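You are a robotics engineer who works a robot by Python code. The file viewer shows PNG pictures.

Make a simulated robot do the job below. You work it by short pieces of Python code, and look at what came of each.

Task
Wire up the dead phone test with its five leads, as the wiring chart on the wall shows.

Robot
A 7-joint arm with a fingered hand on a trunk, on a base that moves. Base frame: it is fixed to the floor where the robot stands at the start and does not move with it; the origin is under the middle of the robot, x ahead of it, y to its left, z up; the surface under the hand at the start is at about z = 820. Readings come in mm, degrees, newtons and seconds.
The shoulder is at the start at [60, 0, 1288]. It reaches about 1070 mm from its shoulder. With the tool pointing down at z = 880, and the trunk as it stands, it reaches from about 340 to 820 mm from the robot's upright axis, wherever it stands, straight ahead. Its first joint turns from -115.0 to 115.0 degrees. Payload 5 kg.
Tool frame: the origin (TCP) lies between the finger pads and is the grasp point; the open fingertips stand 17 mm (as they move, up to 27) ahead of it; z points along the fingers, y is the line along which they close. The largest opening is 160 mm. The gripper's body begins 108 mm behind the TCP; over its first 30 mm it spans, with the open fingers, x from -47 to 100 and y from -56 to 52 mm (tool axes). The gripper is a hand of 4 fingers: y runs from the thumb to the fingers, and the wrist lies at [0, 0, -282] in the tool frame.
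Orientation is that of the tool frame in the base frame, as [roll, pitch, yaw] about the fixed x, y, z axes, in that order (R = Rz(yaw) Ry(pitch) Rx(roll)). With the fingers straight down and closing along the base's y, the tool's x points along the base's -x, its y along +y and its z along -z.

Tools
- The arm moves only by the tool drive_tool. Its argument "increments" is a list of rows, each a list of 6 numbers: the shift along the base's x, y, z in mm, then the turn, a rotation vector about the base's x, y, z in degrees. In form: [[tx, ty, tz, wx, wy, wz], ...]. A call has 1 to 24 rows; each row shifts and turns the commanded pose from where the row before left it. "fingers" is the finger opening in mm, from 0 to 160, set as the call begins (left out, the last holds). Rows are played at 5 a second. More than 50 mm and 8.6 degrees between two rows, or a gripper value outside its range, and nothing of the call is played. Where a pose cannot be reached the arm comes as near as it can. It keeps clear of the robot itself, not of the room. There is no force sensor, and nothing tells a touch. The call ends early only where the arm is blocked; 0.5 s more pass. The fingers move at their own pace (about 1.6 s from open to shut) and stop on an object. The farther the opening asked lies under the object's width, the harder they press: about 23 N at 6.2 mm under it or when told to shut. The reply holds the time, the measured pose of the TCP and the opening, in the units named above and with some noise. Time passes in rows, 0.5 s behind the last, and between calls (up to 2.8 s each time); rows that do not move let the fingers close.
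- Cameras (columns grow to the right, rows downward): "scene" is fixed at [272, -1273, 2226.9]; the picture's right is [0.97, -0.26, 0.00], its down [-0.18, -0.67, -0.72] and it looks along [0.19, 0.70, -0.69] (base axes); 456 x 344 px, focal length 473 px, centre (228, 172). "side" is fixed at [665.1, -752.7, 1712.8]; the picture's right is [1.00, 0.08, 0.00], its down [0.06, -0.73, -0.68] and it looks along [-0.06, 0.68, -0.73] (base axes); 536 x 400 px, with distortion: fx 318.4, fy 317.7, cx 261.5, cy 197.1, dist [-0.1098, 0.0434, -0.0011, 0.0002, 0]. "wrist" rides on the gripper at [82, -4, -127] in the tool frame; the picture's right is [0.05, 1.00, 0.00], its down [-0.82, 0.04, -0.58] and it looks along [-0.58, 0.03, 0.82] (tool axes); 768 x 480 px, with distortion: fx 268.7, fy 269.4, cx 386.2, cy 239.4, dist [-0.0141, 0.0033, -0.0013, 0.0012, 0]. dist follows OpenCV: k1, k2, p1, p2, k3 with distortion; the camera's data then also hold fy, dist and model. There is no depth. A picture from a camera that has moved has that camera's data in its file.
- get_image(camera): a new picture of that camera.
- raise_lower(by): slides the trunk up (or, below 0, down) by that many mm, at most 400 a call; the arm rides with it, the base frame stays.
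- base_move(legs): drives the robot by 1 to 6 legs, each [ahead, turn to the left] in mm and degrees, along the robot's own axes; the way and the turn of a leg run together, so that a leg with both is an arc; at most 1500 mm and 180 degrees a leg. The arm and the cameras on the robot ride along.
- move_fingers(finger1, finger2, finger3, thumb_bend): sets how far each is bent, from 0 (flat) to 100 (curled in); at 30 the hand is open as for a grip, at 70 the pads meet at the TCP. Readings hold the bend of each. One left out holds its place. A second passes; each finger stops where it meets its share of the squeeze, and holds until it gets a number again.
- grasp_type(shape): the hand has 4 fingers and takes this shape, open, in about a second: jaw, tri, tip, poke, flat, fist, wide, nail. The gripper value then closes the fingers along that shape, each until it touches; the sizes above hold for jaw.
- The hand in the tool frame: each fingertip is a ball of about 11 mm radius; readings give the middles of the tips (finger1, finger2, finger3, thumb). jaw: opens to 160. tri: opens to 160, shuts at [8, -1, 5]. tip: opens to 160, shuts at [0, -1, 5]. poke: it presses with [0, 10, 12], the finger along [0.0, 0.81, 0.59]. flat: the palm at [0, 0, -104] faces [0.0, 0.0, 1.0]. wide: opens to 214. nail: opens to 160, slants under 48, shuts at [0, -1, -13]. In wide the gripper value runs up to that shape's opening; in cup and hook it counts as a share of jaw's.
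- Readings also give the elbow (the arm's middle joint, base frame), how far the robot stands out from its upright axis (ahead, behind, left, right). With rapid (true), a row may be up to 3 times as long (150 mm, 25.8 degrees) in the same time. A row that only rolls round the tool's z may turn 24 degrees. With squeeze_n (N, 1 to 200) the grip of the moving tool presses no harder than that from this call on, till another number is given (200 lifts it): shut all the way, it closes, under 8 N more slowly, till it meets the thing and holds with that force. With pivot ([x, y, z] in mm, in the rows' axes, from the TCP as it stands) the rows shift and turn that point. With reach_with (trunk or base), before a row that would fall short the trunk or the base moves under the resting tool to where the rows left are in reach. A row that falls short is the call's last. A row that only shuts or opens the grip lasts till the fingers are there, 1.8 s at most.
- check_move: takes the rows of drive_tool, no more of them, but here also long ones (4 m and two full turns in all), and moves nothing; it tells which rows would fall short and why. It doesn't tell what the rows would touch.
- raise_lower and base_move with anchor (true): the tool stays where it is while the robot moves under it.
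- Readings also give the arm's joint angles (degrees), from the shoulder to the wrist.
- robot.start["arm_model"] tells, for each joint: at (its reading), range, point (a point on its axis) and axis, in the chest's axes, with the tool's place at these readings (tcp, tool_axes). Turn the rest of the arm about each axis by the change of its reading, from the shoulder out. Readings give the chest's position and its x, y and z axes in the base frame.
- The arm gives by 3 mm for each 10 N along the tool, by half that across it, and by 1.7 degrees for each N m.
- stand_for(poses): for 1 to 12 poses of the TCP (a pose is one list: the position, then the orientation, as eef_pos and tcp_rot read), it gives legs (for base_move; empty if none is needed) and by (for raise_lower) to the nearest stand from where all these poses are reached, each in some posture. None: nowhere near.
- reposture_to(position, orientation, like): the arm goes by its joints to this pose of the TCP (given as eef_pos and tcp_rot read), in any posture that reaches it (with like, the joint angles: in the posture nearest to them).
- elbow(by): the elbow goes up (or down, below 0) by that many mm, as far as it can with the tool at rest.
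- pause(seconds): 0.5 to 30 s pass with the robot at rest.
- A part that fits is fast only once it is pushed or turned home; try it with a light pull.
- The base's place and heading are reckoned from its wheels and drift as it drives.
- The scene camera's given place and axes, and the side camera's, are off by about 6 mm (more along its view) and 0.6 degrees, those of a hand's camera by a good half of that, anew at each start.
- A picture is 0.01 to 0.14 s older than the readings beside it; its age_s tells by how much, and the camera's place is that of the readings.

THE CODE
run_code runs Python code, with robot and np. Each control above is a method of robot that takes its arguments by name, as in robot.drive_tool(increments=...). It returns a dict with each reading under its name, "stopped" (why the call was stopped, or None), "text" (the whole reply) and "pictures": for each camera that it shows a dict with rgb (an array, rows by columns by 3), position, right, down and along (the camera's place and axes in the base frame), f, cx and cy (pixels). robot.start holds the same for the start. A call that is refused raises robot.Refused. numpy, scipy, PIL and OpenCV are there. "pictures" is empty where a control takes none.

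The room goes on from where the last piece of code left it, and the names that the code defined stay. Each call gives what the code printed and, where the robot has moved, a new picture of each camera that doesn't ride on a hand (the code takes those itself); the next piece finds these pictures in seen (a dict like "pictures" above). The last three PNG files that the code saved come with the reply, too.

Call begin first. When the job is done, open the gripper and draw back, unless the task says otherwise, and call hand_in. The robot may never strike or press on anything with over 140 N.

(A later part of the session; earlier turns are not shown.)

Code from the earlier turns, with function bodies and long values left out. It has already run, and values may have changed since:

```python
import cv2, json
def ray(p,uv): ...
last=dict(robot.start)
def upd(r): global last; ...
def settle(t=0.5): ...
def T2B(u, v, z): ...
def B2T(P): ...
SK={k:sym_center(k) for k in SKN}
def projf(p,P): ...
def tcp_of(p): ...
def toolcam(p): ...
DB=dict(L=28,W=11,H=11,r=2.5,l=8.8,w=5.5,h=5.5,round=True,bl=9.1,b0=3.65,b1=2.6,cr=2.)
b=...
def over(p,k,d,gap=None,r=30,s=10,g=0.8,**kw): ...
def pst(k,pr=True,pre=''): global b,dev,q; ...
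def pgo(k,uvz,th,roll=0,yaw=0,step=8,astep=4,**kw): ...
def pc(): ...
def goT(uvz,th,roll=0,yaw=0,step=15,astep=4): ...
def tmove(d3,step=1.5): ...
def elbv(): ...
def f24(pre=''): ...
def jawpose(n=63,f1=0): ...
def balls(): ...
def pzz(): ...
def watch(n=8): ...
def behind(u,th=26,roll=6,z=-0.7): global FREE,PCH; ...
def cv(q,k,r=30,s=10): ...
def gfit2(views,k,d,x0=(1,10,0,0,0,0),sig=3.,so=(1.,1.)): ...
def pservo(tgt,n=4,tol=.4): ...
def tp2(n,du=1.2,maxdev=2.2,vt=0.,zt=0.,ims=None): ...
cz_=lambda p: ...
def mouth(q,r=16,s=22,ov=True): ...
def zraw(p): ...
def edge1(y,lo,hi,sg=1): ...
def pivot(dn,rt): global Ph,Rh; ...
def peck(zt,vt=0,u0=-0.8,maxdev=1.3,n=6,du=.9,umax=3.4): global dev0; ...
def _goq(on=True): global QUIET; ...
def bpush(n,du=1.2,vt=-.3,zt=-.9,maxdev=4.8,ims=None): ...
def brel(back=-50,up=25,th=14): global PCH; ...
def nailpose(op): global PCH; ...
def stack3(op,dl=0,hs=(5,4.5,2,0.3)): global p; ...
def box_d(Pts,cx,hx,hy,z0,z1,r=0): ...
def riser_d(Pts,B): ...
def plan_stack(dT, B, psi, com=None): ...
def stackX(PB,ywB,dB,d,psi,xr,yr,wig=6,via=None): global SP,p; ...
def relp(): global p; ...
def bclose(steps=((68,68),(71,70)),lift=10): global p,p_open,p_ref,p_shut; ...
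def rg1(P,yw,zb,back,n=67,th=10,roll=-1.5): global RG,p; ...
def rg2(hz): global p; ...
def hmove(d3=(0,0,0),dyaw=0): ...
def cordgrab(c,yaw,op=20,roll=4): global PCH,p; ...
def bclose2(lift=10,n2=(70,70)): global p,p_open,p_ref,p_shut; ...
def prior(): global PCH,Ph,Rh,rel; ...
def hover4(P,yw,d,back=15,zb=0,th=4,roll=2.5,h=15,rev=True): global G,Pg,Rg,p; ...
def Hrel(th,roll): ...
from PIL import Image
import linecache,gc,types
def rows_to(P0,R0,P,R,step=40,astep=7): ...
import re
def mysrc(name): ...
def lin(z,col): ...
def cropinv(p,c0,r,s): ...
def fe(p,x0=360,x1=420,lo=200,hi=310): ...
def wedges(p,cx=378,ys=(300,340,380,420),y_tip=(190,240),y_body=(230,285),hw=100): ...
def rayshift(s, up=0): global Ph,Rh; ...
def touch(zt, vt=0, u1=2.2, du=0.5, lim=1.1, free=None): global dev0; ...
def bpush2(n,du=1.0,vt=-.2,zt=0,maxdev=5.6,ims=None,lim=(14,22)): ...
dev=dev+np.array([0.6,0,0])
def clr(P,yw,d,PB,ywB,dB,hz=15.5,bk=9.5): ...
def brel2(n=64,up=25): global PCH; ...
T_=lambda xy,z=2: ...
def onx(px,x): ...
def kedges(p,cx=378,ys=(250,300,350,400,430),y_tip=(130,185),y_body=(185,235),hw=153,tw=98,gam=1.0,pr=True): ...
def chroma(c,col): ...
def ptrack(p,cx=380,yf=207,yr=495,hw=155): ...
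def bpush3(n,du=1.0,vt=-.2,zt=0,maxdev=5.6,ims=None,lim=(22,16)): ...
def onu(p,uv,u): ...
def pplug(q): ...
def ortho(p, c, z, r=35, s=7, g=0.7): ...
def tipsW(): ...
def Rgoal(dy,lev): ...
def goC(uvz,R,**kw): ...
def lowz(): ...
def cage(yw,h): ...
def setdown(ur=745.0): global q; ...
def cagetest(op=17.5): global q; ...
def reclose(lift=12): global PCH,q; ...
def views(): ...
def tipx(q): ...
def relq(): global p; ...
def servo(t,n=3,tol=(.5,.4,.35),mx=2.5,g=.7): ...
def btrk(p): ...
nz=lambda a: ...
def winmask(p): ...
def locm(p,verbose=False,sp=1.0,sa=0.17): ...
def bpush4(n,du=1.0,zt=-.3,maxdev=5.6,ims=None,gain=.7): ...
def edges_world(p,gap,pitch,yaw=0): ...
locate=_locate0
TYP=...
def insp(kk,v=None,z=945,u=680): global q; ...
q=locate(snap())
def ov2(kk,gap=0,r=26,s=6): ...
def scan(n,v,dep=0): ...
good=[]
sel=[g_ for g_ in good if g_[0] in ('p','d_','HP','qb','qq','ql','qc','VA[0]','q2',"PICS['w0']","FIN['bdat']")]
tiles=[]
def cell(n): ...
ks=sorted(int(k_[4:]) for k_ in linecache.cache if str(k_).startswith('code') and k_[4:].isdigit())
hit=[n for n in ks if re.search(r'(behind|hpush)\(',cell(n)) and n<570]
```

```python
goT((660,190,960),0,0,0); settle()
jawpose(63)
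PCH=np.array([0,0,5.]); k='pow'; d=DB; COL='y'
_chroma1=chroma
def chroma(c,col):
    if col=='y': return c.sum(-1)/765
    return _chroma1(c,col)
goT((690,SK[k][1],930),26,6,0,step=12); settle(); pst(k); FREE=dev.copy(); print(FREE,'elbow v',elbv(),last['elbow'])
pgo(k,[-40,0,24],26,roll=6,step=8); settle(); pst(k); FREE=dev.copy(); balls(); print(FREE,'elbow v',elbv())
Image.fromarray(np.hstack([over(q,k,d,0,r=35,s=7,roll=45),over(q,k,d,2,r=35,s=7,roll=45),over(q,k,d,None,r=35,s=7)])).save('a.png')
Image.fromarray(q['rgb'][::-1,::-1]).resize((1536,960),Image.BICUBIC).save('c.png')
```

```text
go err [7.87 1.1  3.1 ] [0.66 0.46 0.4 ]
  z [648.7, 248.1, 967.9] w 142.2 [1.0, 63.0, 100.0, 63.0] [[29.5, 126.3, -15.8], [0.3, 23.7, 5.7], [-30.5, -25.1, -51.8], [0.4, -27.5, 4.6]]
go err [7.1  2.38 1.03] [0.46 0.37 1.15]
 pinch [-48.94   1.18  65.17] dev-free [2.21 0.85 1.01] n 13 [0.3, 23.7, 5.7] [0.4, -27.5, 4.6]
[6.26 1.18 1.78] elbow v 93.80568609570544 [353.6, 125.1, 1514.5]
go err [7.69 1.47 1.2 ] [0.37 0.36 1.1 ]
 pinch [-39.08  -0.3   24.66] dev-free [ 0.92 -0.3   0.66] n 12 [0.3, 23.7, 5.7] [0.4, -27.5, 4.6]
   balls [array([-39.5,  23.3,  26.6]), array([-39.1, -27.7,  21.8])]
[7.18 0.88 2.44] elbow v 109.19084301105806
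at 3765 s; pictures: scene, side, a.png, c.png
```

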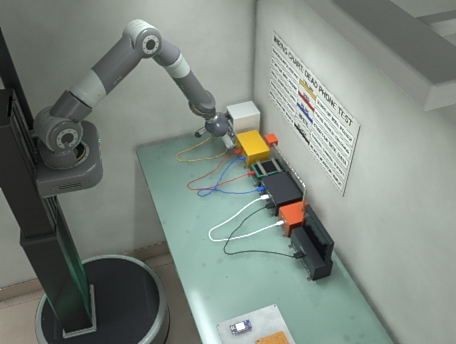

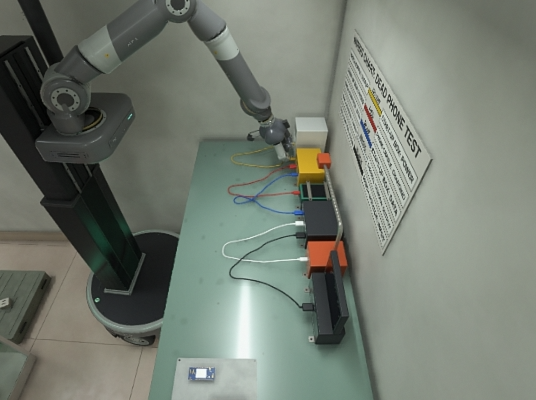

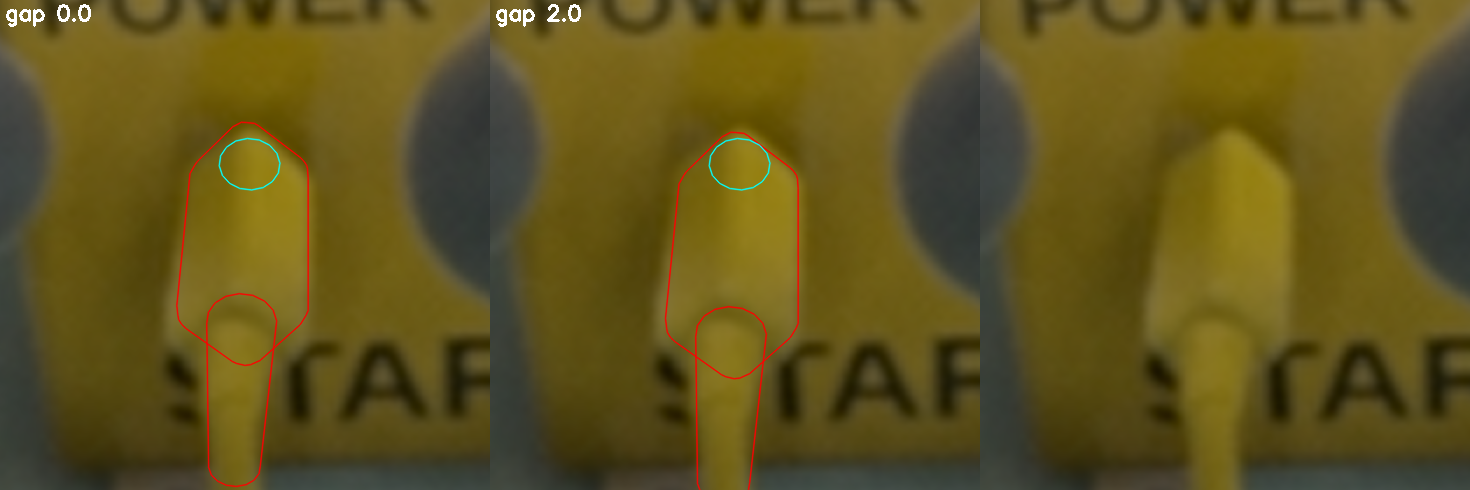

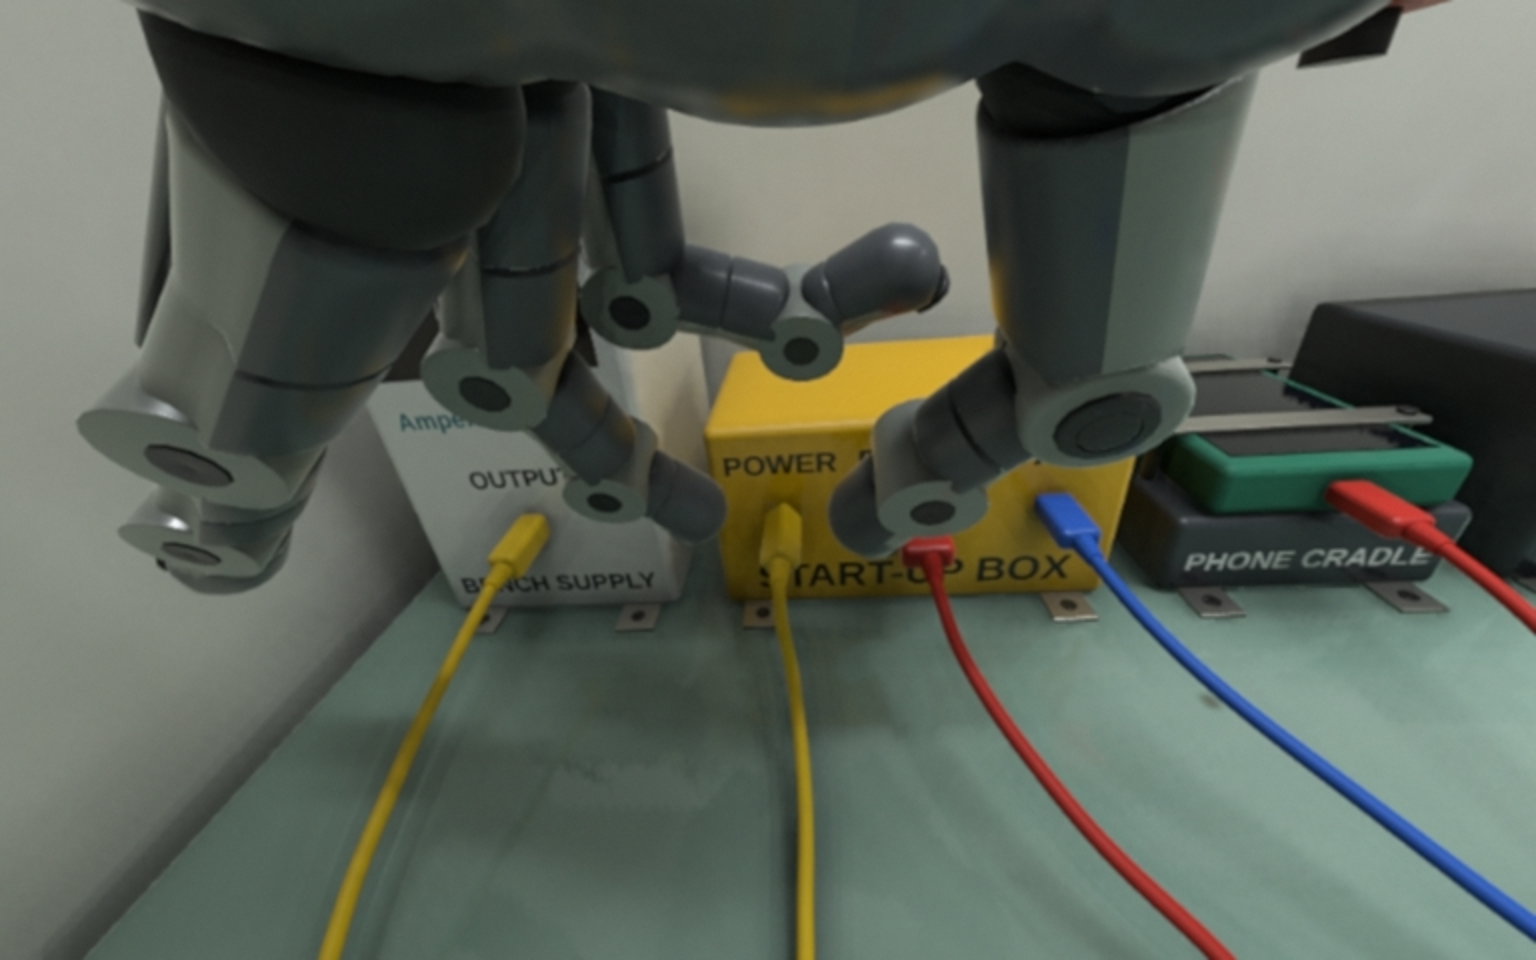

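```python
upd(robot.move_fingers(finger2=66,thumb_bend=66)); f24(); pst(k); balls()
Image.fromarray(q['rgb'][::-1,::-1][130:330,230:560]).resize((1320,800),Image.BICUBIC).save('c.png')
print(mysrc('toolcam')[-1][1]); print(mysrc('onx')[-1][1])
```

```text
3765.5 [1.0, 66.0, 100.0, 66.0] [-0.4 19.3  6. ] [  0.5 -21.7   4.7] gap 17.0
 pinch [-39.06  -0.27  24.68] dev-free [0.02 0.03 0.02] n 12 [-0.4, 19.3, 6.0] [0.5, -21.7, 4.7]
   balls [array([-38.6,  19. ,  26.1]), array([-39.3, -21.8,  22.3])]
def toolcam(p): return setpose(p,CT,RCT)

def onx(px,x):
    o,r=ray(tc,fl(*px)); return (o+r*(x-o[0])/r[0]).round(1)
at 3766 s; pictures: scene, side, c.png
```

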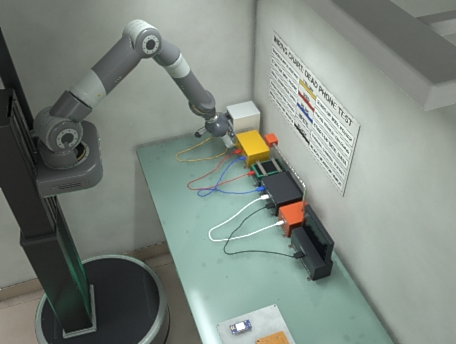

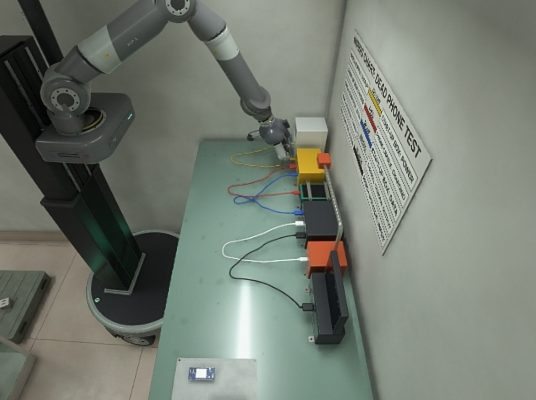

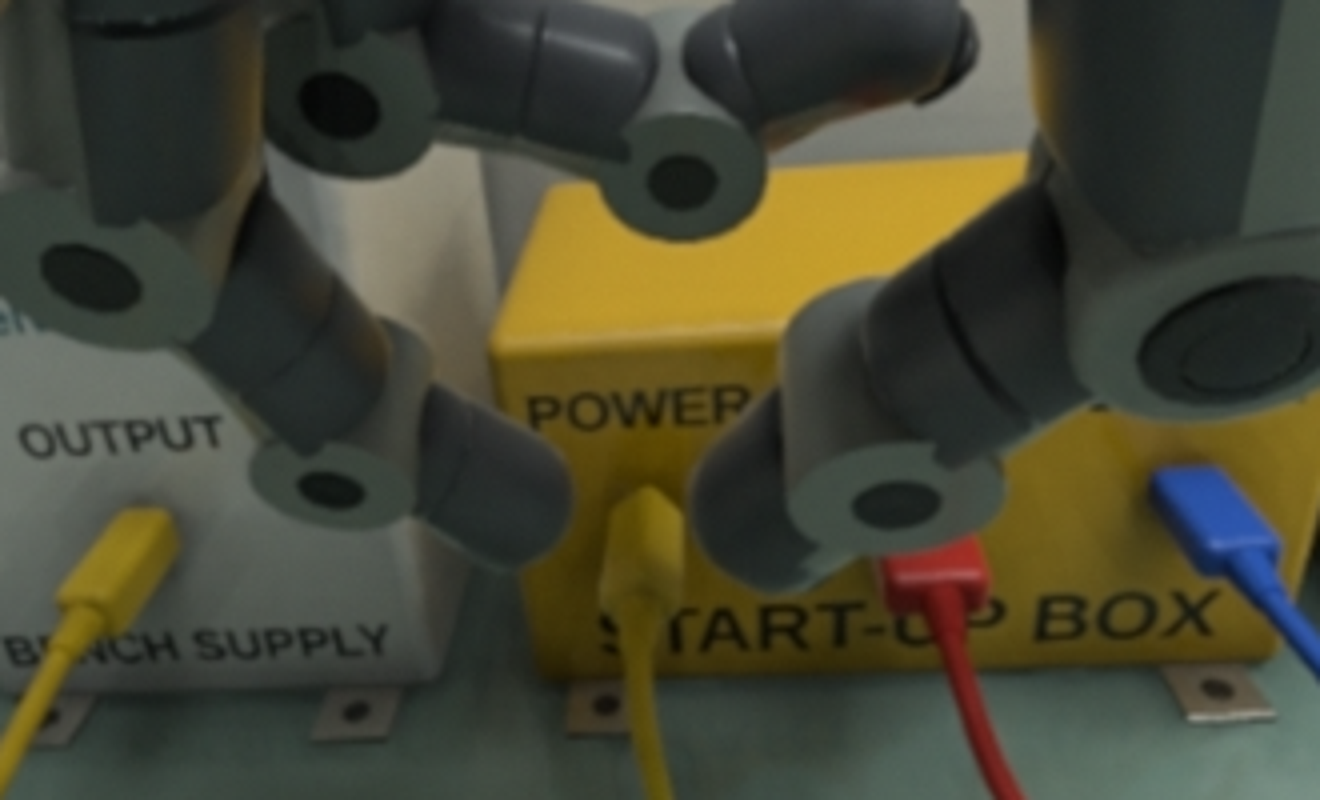

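```python
tc_=toolcam(q)
def onx2(zx,zy,x):
    o,r=ray(tc_,(767-(230+zx/4),479-(130+zy/4))); return (o+r*(x-o[0])/r[0])
P_,R_=tcp_of(q)
for nm,pts,x in (('thumb dist',[(897,503),(790,503),(897,560)],13),('f2 dist',[(330,488),(413,495)],11),('thumb mid',[(1230,335),(1070,335)],16)):
    a=[onx2(*p_,x) for p_ in pts]; c=a[0]*[0,1,1]
    print(nm,np.round(a,1).tolist(),'r',np.linalg.norm(a[1]-a[0]).round(1),'rel pinch',(np.array(B2T(P_+R_@c))-SK[k]-b).round(1))
```

```text
thumb dist [[13.0, -31.8, -19.2], [13.0, -19.3, -18.2], [13.0, -34.8, -5.7]] r 12.5 rel pinch [ -9.9 -34.2  18.1]
f2 dist [[11.0, 37.3, -14.0], [11.0, 27.0, -13.2]] r 10.3 rel pinch [-8.9 35.  21.2]
thumb mid [[16.0, -53.5, -54.4], [16.0, -39.5, -53.5]] r 14.1 rel pinch [-24.7 -59.6  47.1]
at 3766 s; pictures: none, as the robot has not moved
```

```python
ims=[]
def fr3(gap=0,**kw): return over(q,k,d,gap,r=25,s=6,**kw) if gap is not None else over(q,k,d,None,r=25,s=6)
pgo(k,[-40,2.0,8],26,roll=6,step=6); settle(); pst(k); FREE=dev.copy()
pgo(k,[-40,2.0,-1.3],26,roll=6,step=4); settle(); pst(k); balls(); ims.append(fr3(None))
upd(robot.move_fingers(finger2=68,thumb_bend=68)); pst(k); balls(); ims.append(fr3(None))
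Image.fromarray(np.hstack([cv2.resize(i_,None,fx=2,fy=2,interpolation=cv2.INTER_CUBIC) for i_ in ims])).save('a.png')
```

```text
pinch [-40.83   2.38   7.12] dev-free [-0.83  0.38 -0.88] n 11 [-0.4, 19.3, 6.0] [0.5, -21.7, 4.7]
go err [6.25 2.37 1.98] [0.37 0.36 1.1 ]
 pinch [-39.61   2.78  -1.34] dev-free [ 0.39  0.78 -0.04] n 9 [-0.4, 19.3, 6.0] [0.5, -21.7, 4.7]
   balls [array([-39.2,  22. ,   0.1]), array([-39.8, -18.8,  -3.7])]
 pinch [-39.68   2.7   -1.31] dev-free [ 0.32  0.7  -0.01] n 9 [0.6, 14.5, 5.8] [0.2, -16.9, 3.7]
   balls [array([-40.1,  17.2,  -0.7]), array([-40.1, -14.2,  -2.1])]
at 3769 s; pictures: scene, side, a.png
```

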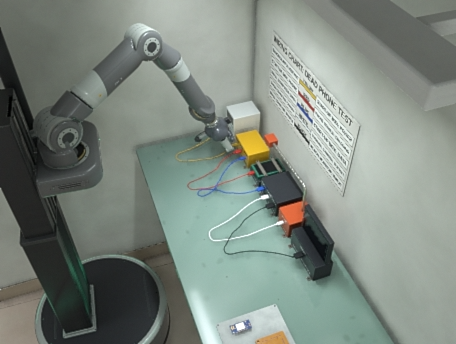

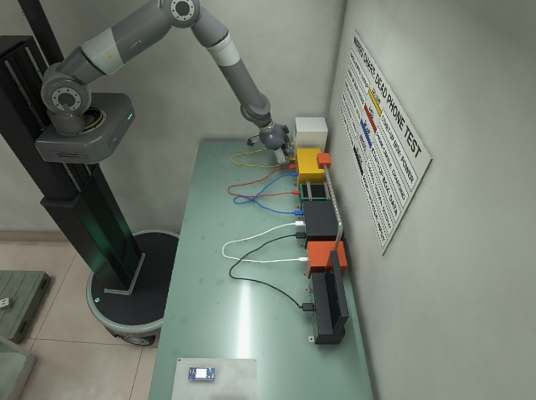

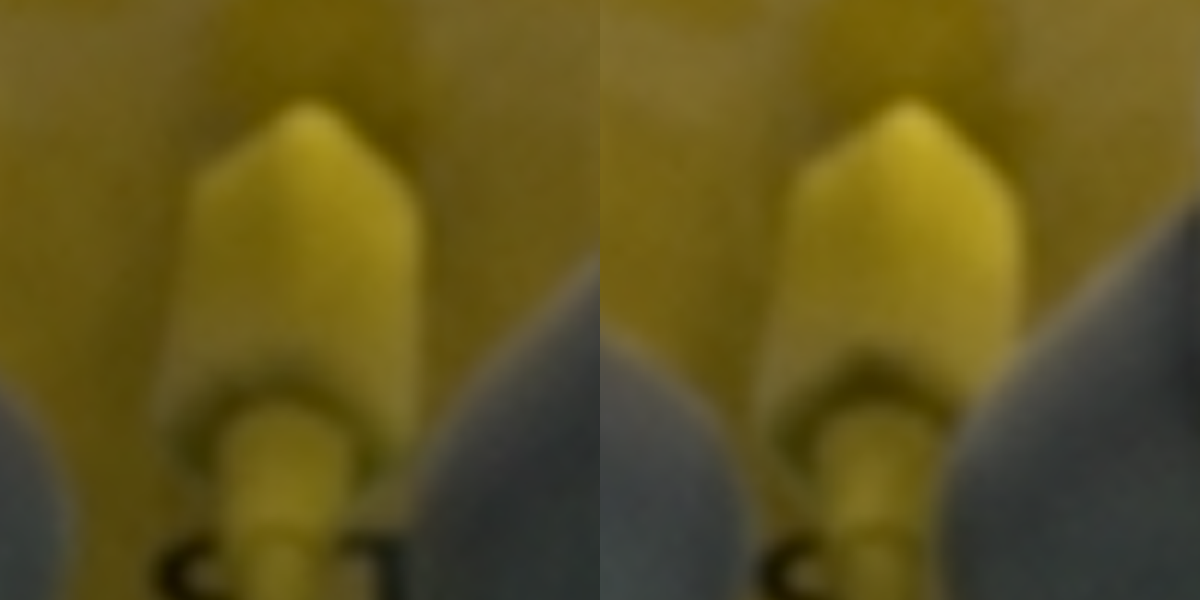

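```python
ims=[]
tmove([0,-1.7,0.3]); pst(k)
upd(robot.move_fingers(finger2=70,thumb_bend=70)); f24(); PCH=pc(); pst(k); balls(); ims.append(fr3(0,roll=45))
FREE=dev*[1,0,0]+FREE*[0,1,1]
def hp(n,du,vt,zt,lim,**kw):
    for i in range(n):
        tmove([du,np.clip(0.4*(vt-b[1]),-.4,.4),np.clip(0.4*(zt-b[2]),-.4,.4)]); pst(k); ims.append(fr3(0,**kw))
        if (dev-FREE)[0]<lim: break
hp(4,1.3,b[1]*.5+.4,-.7,-4,roll=45)
Image.fromarray(np.hstack(ims)).save('a.png')
```

```text
pinch [-40.47   0.51  -0.67] dev-free [-0.47  0.21  0.33] n 9 [0.6, 14.5, 5.8] [0.2, -16.9, 3.7]
 3771.6 [1.0, 69.0, 100.0, 70.0] [-0.3 11.9  5.4] [  0.5 -13.1   4. ] gap 1.1
 pinch [-40.72   0.69  -0.4 ] dev-free [-0.5   0.02  0.33] n 10 [-0.3, 11.9, 5.4] [0.5, -13.1, 4.0]
   balls [array([-40.3,  12.2,   0.4]), array([-41.1, -12.8,  -1.5])]
 pinch [-40.2    0.6   -0.62] dev-free [-0.78 -0.1   0.23] n 10 [-0.3, 11.9, 5.4] [0.5, -13.1, 4.0]
 pinch [-39.84  -0.1   -0.85] dev-free [-1.72 -0.86  0.03] n 9 [-0.3, 11.9, 5.4] [0.5, -13.1, 4.0]
 pinch [-39.6   -0.18  -0.13] dev-free [-2.78 -1.28  0.69] n 11 [-0.3, 11.9, 5.4] [0.5, -13.1, 4.0]
 pinch [-39.36   0.35  -0.7 ] dev-free [-3.84 -1.12  0.35] n 10 [-0.3, 11.9, 5.4] [0.5, -13.1, 4.0]
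at 3775 s; pictures: scene, side, a.png
```

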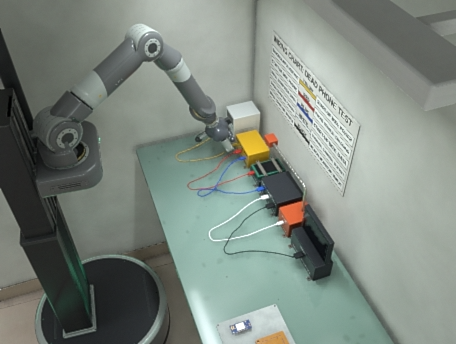

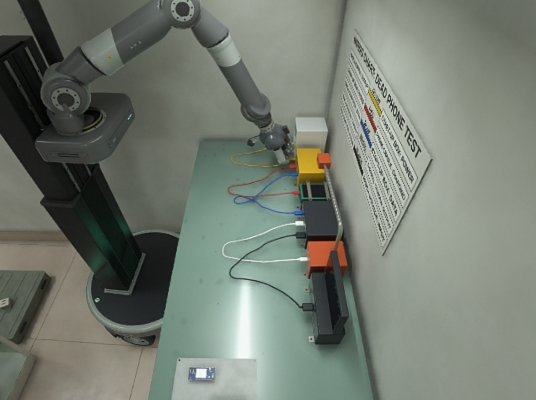

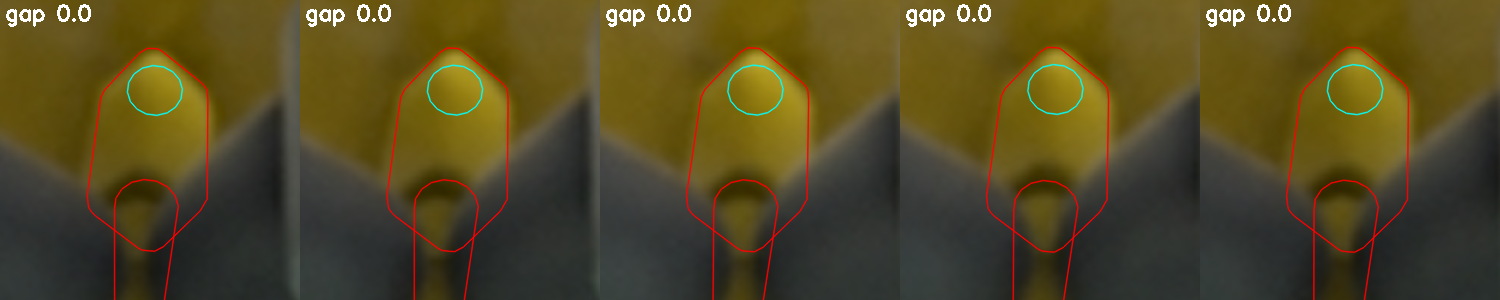

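```python
ims=[]
hp(5,1.2,.6,-.6,-6.6,roll=45); f24()
Image.fromarray(np.hstack(ims)).save('a.png')
```

```text
pinch [-36.69   1.2   -0.82] dev-free [-2.37 -0.37  0.19] n 11 [0.0, 11.9, 7.4] [-0.2, -10.9, 2.0]
 pinch [-36.45   1.26  -0.89] dev-free [-3.33 -0.07  0.03] n 11 [-0.6, 12.9, 7.2] [0.2, -9.7, 1.1]
 pinch [-36.33   0.72   0.53] dev-free [-4.41 -0.35  1.33] n 11 [-0.2, 9.4, 4.5] [-0.1, -15.0, 7.1]
 pinch [-31.78   0.1    1.31] dev-free [-1.06 -0.92  2.51] n 11 [0.0, 17.1, 9.1] [0.0, -12.7, 4.4]
 pinch [-31.14   0.88   0.78] dev-free [-1.62 -0.33  2.39] n 10 [0.2, 15.5, 8.3] [0.0, -14.0, 3.4]
 3780.7 [1.0, 67.0, 100.0, 70.0] [ 0.2 15.5  8.3] [  0.  -14.    3.4] gap 5.9
at 3781 s; pictures: scene, side, a.png
```

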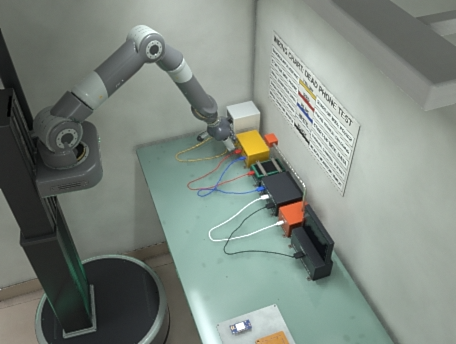

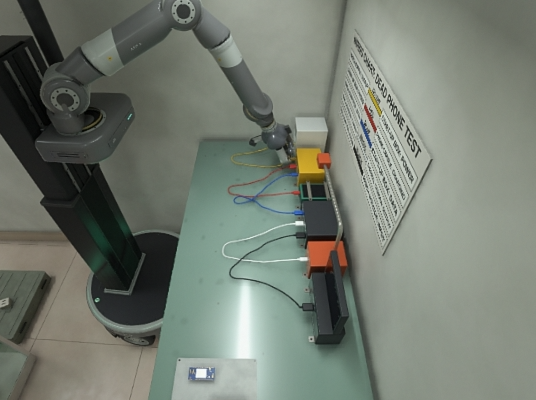

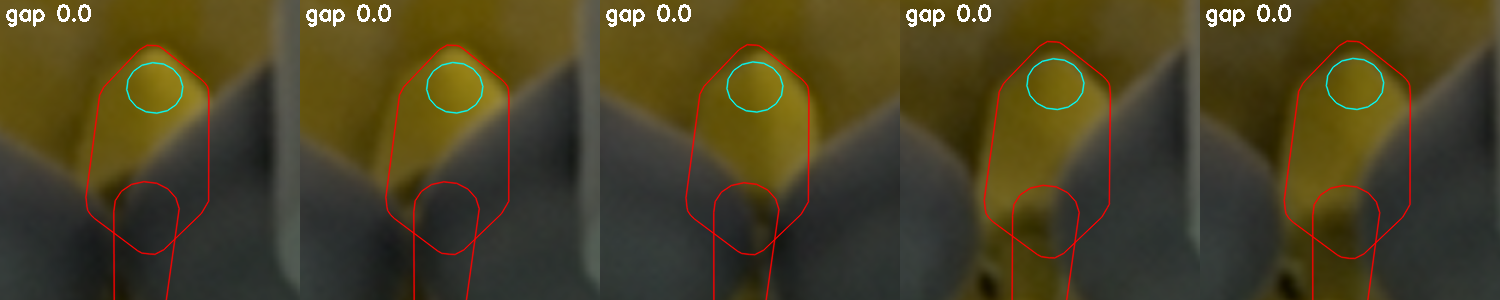

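```python
tmove([-1,0,0]); upd(robot.move_fingers(finger2=65,thumb_bend=65)); f24()
PCH=np.array([0,0,5.])
pgo(k,[-40,1,24],26,roll=6,step=6); settle(); pst(k); qA=q
goT((690,SK[k][1],935),0,0,0,step=10); settle(); pst(k); qB=q
Image.fromarray(np.vstack([np.hstack([over(p_,k,d,0,r=26,s=7),over(p_,k,d,0,r=26,s=7,roll=30),over(p_,k,d,2,r=26,s=7,roll=30),over(p_,k,d,None,r=26,s=7)]) for p_ in (qA,qB)])).save('a.png')
```

```text
3782.9 [1.0, 65.0, 100.0, 65.0] [-0.3 18.5  8. ] [ -0.1 -23.4   4. ] gap 18.1
 pinch [-40.94  -0.24  25.04] dev-free [-0.94 -1.24  1.04] n 12 [-0.8, 20.4, 5.5] [-0.6, -22.9, 4.0]
go err [6.46 0.82 0.2 ] [0.66 0.46 0.4 ]
 pinch [-48.72   0.08  69.67] dev-free [ 0.62 -1.18 -0.29] n 5 [-0.8, 20.4, 5.5] [-0.6, -22.9, 4.0]
at 3787 s; pictures: scene, side, a.png
```

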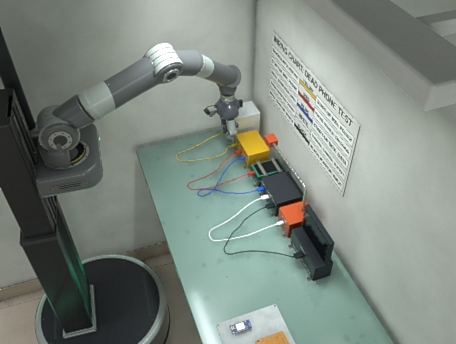

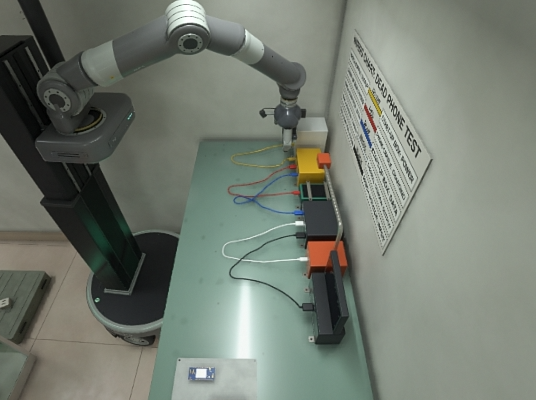

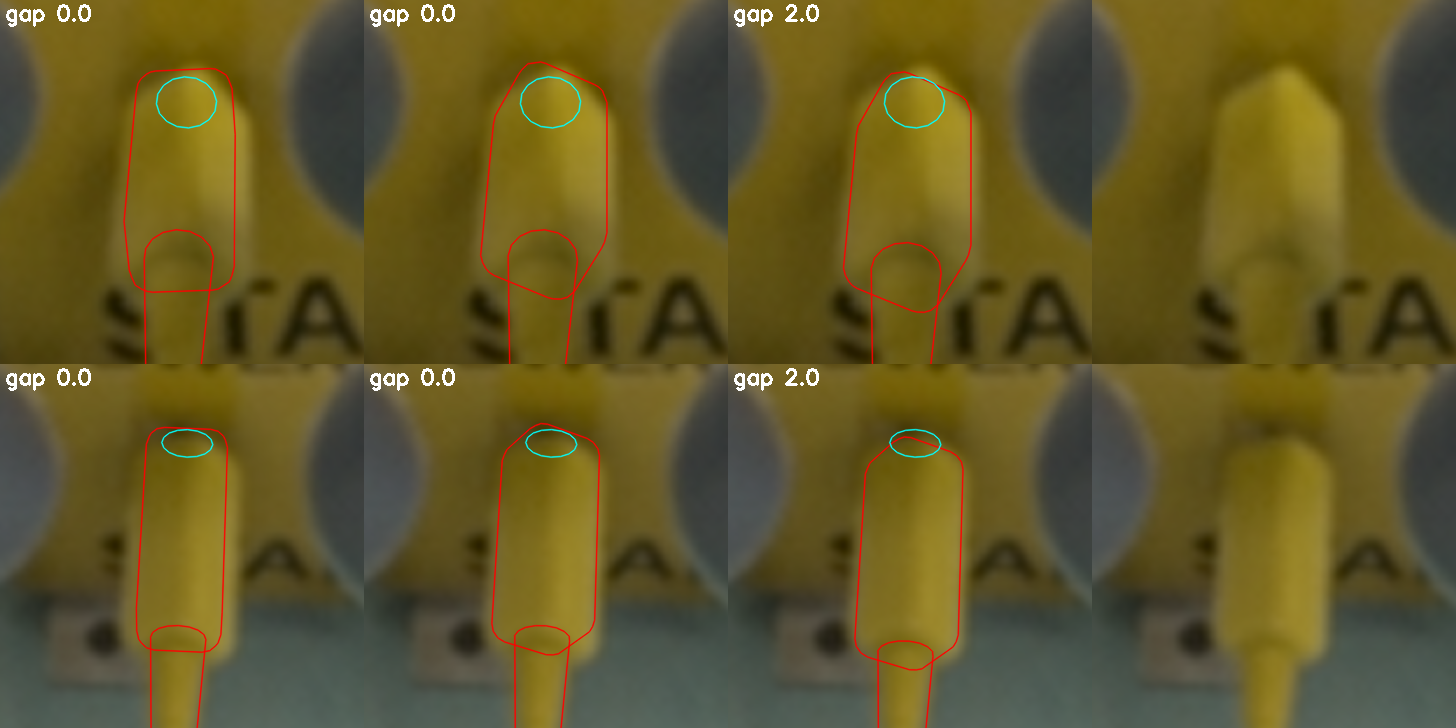

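```python
G=dict((n,v) for n,v,_ in good)
rows=[]
for n,kk,kw,r_,s_ in (('qq','pow',dict(roll=45),50,4),('HP','pow',dict(roll=0),40,5),('qc','pho',{},33,6),('VA[0]','pho',{},33,6)):
    v=G[n]; print(n,v.get('nloc'),np.round(np.array(B2T(v['position']))-SK[kk]),v['rd'].get('t') if isinstance(v.get('rd'),dict) else None)
    t=[cv2.resize(over(v,kk,TYP[kk][0],g_,r=r_,s=s_,g=.8,**kw),(390,390)) for g_ in (0,2.2)]+[cv2.resize(over(v,kk,TYP[kk][0],None,r=r_,s=s_,g=.8),(390,390))]
    rows.append(np.hstack(t))
Image.fromarray(np.vstack(rows)).save('a.png')
print([(n,v['rd'].get('t') if isinstance(v.get('rd'),dict) else None) for n,v,_ in good])
```

```text
qq 15 [-98. -13. 190.] 1225.7
HP None [-176.   91.   67.] 731.7
qc 24 [-152. -152.  129.] 1657.2
VA[0] 24 [-167. -154.  108.] 1625.7
[('p', 3745.1), ("PICS['dev2']", 13.2), ("PICS['dev3']", 14.7), ("PICS['dev4']", 16.8), ("PICS['c7']", 90.2), ("PICS['c8']", 92.9), ("PICS['c9']", 95.0), ("PICS['c10']", 97.0), ("PICS['c11']", 99.0), ("PICS['c12']", 101.0), ("PICS['c13']", 102.2), ("PICS['c14']", 103.9), ("PICS['c15']", 105.9), ("PICS['y1pow']", 255.3), ("PICS['o1']", 289.8), ("PICS['o4']", 339.0), ("PICS['o5']", 376.9), ("PICS['w0']", 541.9), ('q', 3746.7), ('d_', 367.4), ('HP', 731.7), ('qb', 1628.3), ('qq', 1225.7), ('ql', 760.5), ('qc', 1657.2), ('VA[0]', 1625.7), ('q2', 2307.6), ("FIN['cdat']", 3736.9), ("FIN['cra']", 3739.2), ("FIN['bdat']", 3741.6), ("FIN['pho']", 3743.3)]
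at 3787 s; pictures: a.png
```

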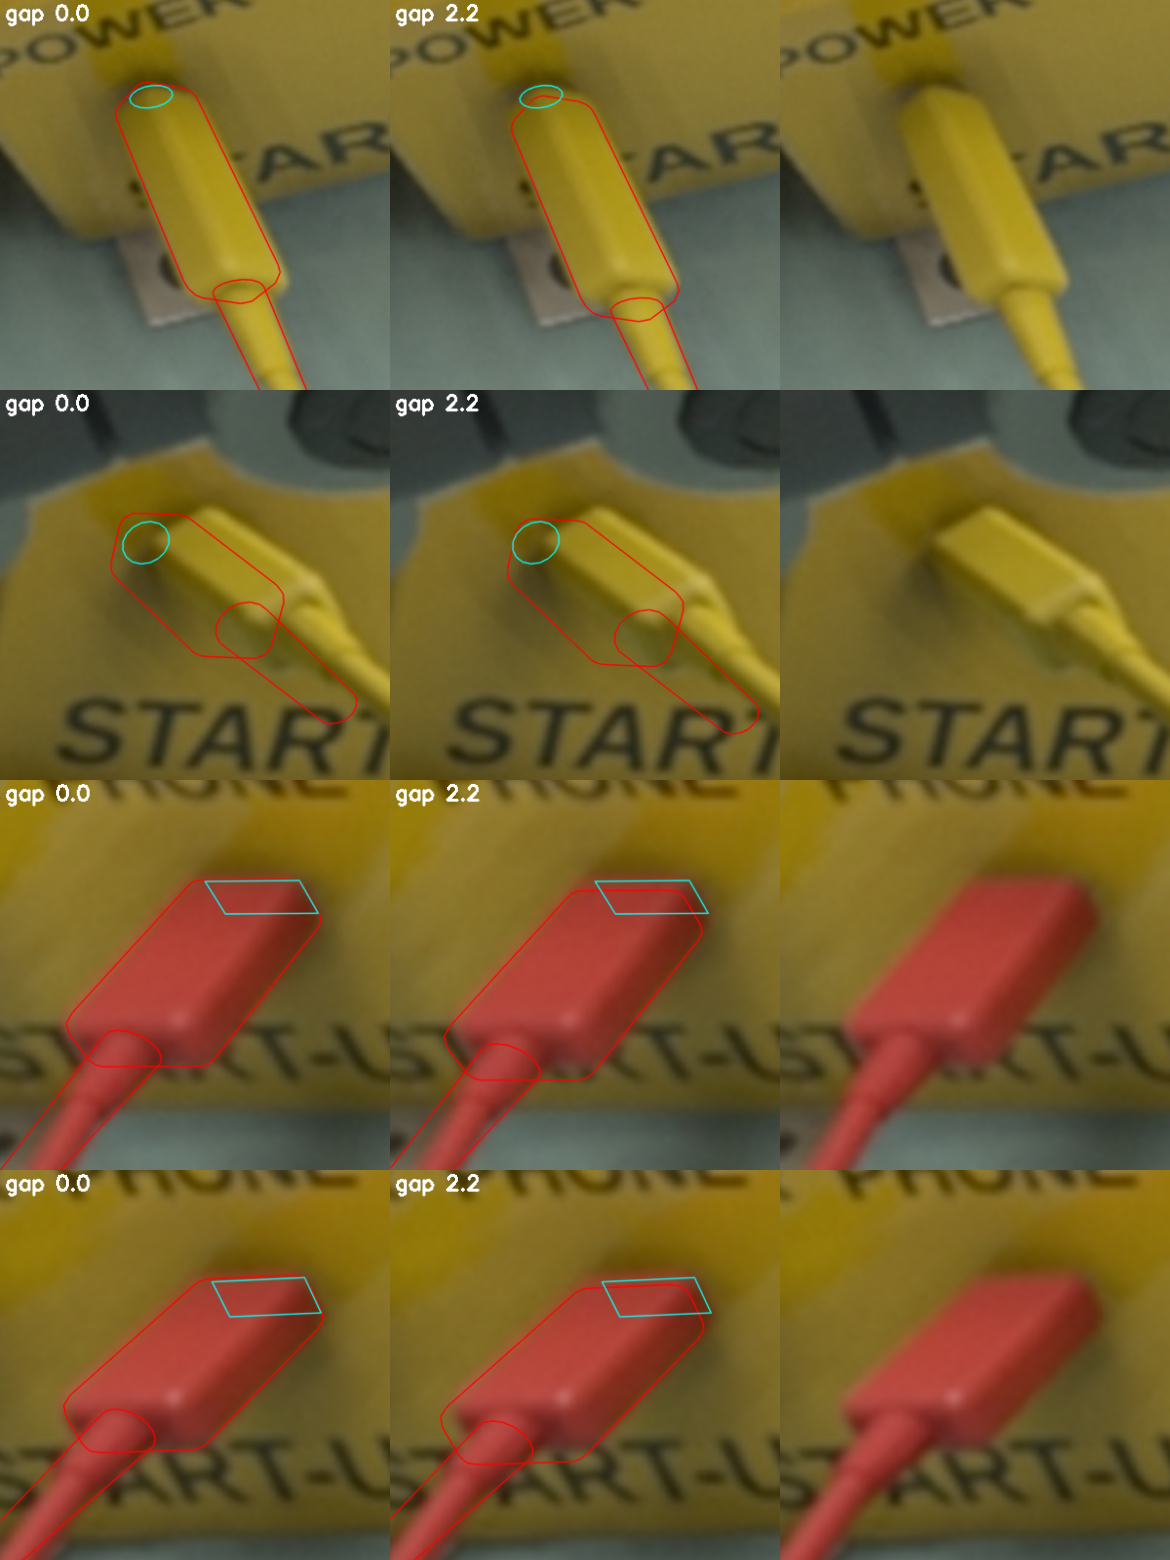

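```python
upd(robot.move_fingers(finger2=66,thumb_bend=66)); f24()
RL=-11
goT((690,SK[k][1],925),28,RL,0,step=10); settle(); pst(k); FREE=dev.copy(); print('elbow v',elbv())
pgo(k,[-39.5,1,20],28,roll=RL,step=8); settle(); pst(k); FREE=dev.copy(); balls()
P_,R_=tcp_of(q); print('finger1 tip',np.round(B2T(P_+R_@np.array(last['fingertips'][0])),1),'finger3',np.round(B2T(P_+R_@np.array(last['fingertips'][2])),1))
Image.fromarray(np.hstack([over(q,k,d,2,r=26,s=7,roll=r_) for r_ in (-25,-35,-45)]+[over(q,k,d,None,r=26,s=7)])).save('a.png')
Image.fromarray(q['rgb'][::-1,::-1]).resize((1536,960),Image.BICUBIC).save('c.png')
```

```text
3788.0 [1.0, 66.0, 100.0, 66.0] [-0.2 18.9  6.4] [ -0.1 -21.1   3.8] gap 16.1
go err [7.87 0.98 0.77] [0.63 0.57 0.48]
 pinch [-48.21   0.67  60.08] dev-free [ 1.14 -0.6   0.13] n 17 [-0.2, 18.9, 6.4] [-0.1, -21.1, 3.8]
elbow v 134.5362759052121
go err [6.12 3.69 3.05] [0.52 0.65 0.43]
 pinch [-39.94   1.93  20.58] dev-free [-0.44  0.93  0.58] n 13 [-0.2, 18.9, 6.4] [-0.1, -21.1, 3.8]
   balls [array([-39.3,  20.3,  16. ]), array([-40.2, -18.6,  25.5])]
finger1 tip [668.1 322.  869.3] finger3 [706.  184.8 955.6]
at 3793 s; pictures: scene, side, a.png, c.png
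```

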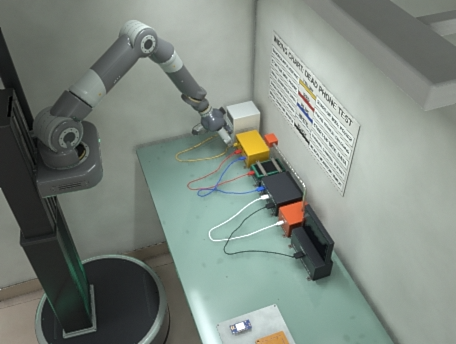

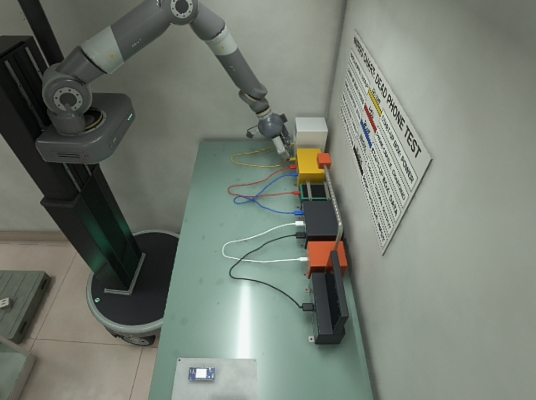

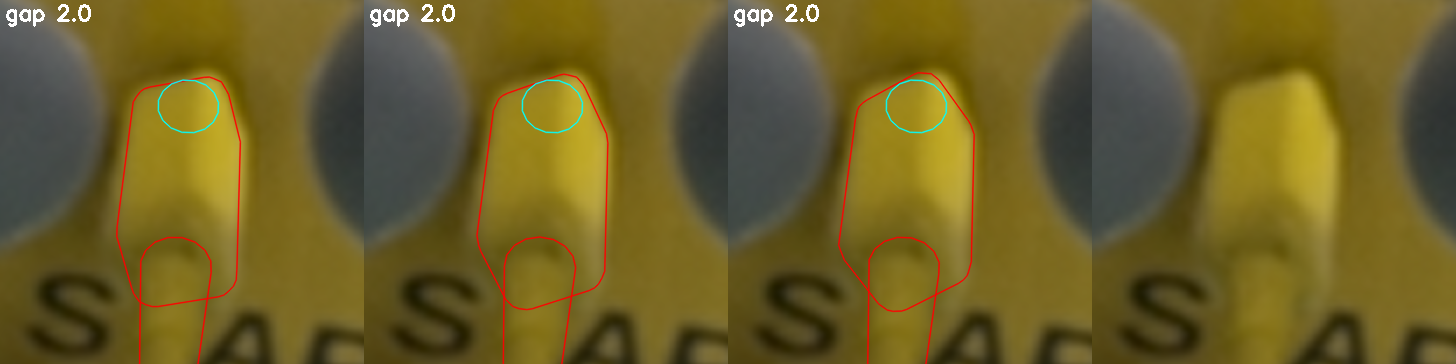

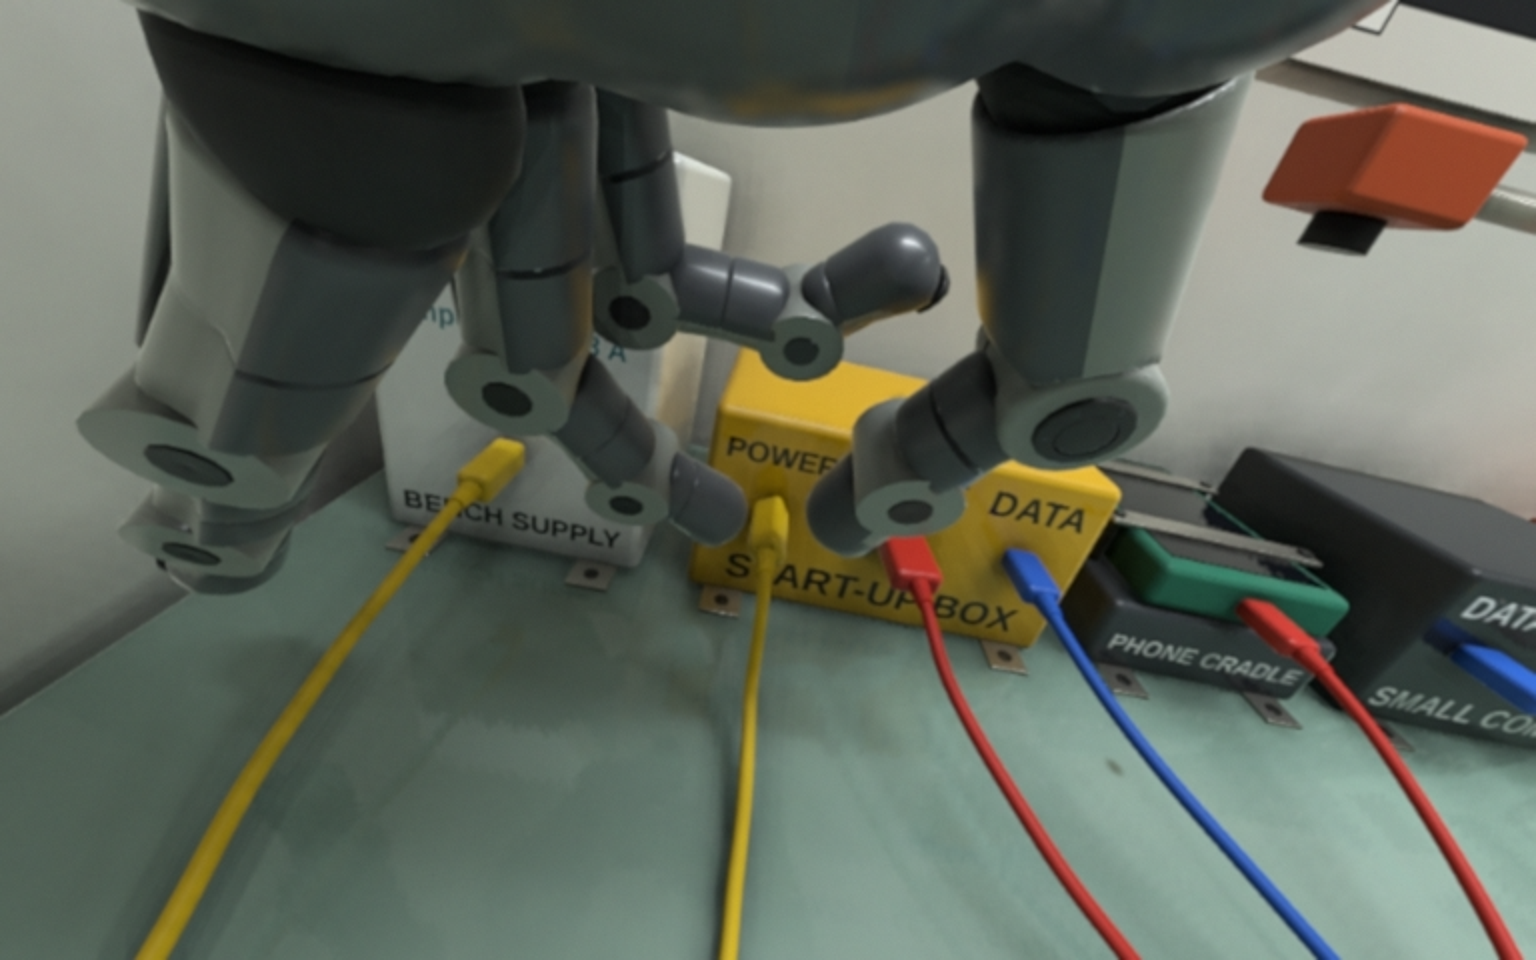

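```python
RL=-13; ims=[]
pgo(k,[-39.5,1.3,8],28,roll=RL,step=6); settle(); pst(k); FREE=dev.copy()
pgo(k,[-39.5,1.3,-1.2],28,roll=RL,step=4); settle(); pst(k); balls(); ims.append(fr3(2,roll=-35,pitch=-1.5))
upd(robot.move_fingers(finger2=68,thumb_bend=68)); pst(k); balls(); ims.append(fr3(None))
P_,R_=tcp_of(q); print('finger1 tip',np.round(B2T(P_+R_@np.array(last['fingertips'][0])),1))
Image.fromarray(np.hstack([cv2.resize(i_,None,fx=2,fy=2,interpolation=cv2.INTER_CUBIC) for i_ in ims])).save('a.png')
# boot position from the two views
print([ (nm,np.round(projf(p_,T2B(*(SK[k]+[-38.6,0,0]))[None])[0],1)) for nm,p_ in (('now',q),)])
```

```text
go err [6.24 1.12 2.06] [0.53 0.75 0.32]
 pinch [-39.72   0.36   8.13] dev-free [-0.22 -0.94  0.13] n 14 [-0.2, 18.9, 6.4] [-0.1, -21.1, 3.8]
go err [6.2  1.27 1.79] [0.53 0.75 0.42]
 pinch [-39.37   1.25  -1.71] dev-free [ 0.13 -0.05 -0.51] n 10 [-0.2, 18.9, 6.4] [-0.1, -21.1, 3.8]
   balls [array([-38.8,  19.5,  -6.9]), array([-39.6, -19.1,   3.9])]
 pinch [-39.35   1.25  -1.68] dev-free [ 0.15 -0.05 -0.48] n 10 [0.5, 15.4, 6.0] [-0.6, -17.5, 4.1]
   balls [array([-39.5,  16. ,  -6.1]), array([-39. , -15.6,   3.1])]
finger1 tip [668.7 320.7 842.8]
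[('now', array([377.1, 225.1]))]
at 3797 s; pictures: scene, side, a.png
```

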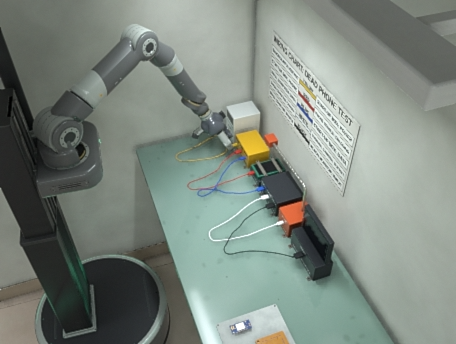

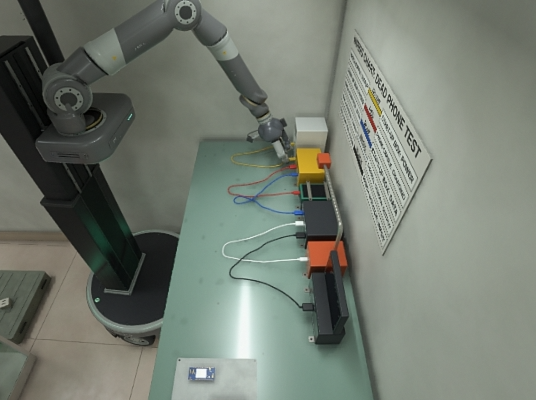

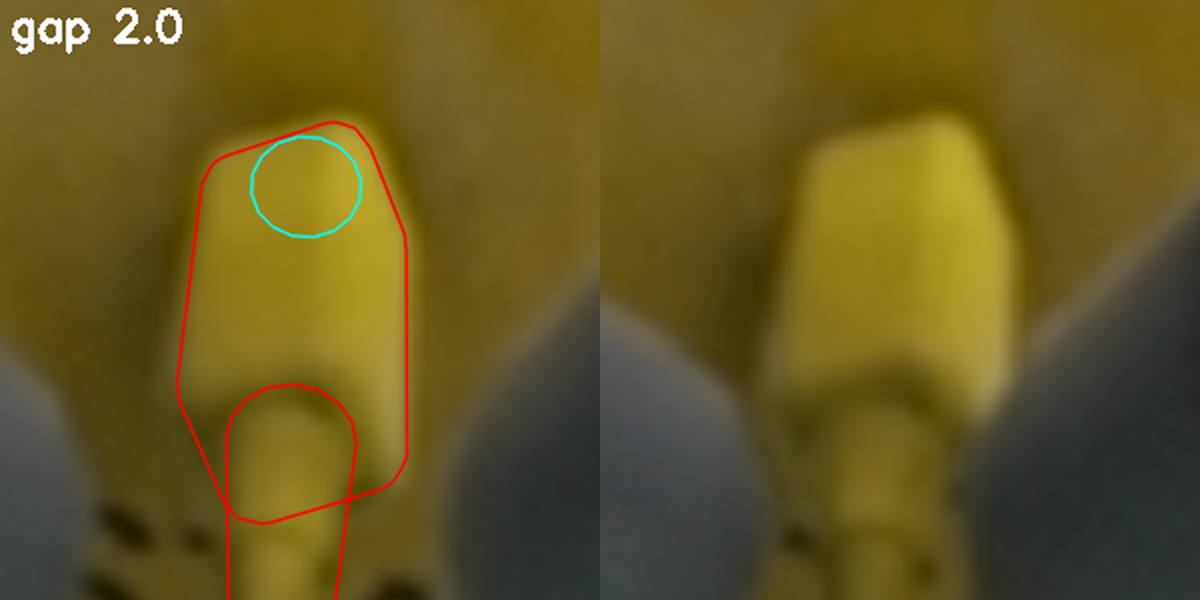

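```python
ims=[]
tmove([1.3,0,.3]); pst(k); F0=dev.copy()
upd(robot.move_fingers(finger2=71,thumb_bend=71)); f24(); settle(); PCH=pc(); pst(k); balls(); ims.append(fr3(0,roll=-35))
FREE=F0.copy()
for du in (2.5,2.0):
    tmove([du,np.clip(.4*(1.0-b[1]),-.4,.4),np.clip(.4*(-.6-b[2]),-.4,.4)],step=2); pst(k); balls(); ims.append(fr3(0,roll=-35))
f24()
Image.fromarray(np.hstack([cv2.resize(i_,None,fx=1.7,fy=1.7,interpolation=cv2.INTER_CUBIC) for i_ in ims])).save('a.png')
```

```text
pinch [-38.4    1.03  -1.99] dev-free [-0.2  -0.27 -1.09] n 10 [0.5, 15.4, 6.0] [-0.6, -17.5, 4.1]
 3798.5 [1.0, 69.0, 100.0, 71.0] [-0.6 12.2  5.3] [  0.2 -10.9   4. ] gap -0.8
 pinch [-38.88   2.56  -0.9 ] dev-free [-0.27 -0.01 -0.82] n 11 [-0.6, 12.2, 5.3] [0.3, -12.1, 2.4]
   balls [array([-37.9,  13.2,  -4.3]), array([-39.8, -10.1,   3. ])]
 pinch [-38.14   2.82  -1.55] dev-free [-1.83  0.92 -0.5 ] n 11 [0.1, 9.8, 5.0] [-0.2, -14.4, 2.8]
   balls [array([-37.9,  11.1,  -4.5]), array([-38.4, -12.1,   2.7])]
 pinch [-37.89   2.45  -0.87] dev-free [-3.59  0.95 -0.21] n 11 [0.1, 9.8, 5.0] [-0.2, -14.4, 2.8]
   balls [array([-37.7,  10.8,  -3.9]), array([-38.2, -12.4,   3.4])]
 3801.7 [1.0, 71.0, 100.0, 70.0] [0.1 9.8 5. ] [ -0.2 -14.4   2.8] gap 0.3
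at 3802 s; pictures: scene, side, a.png
```

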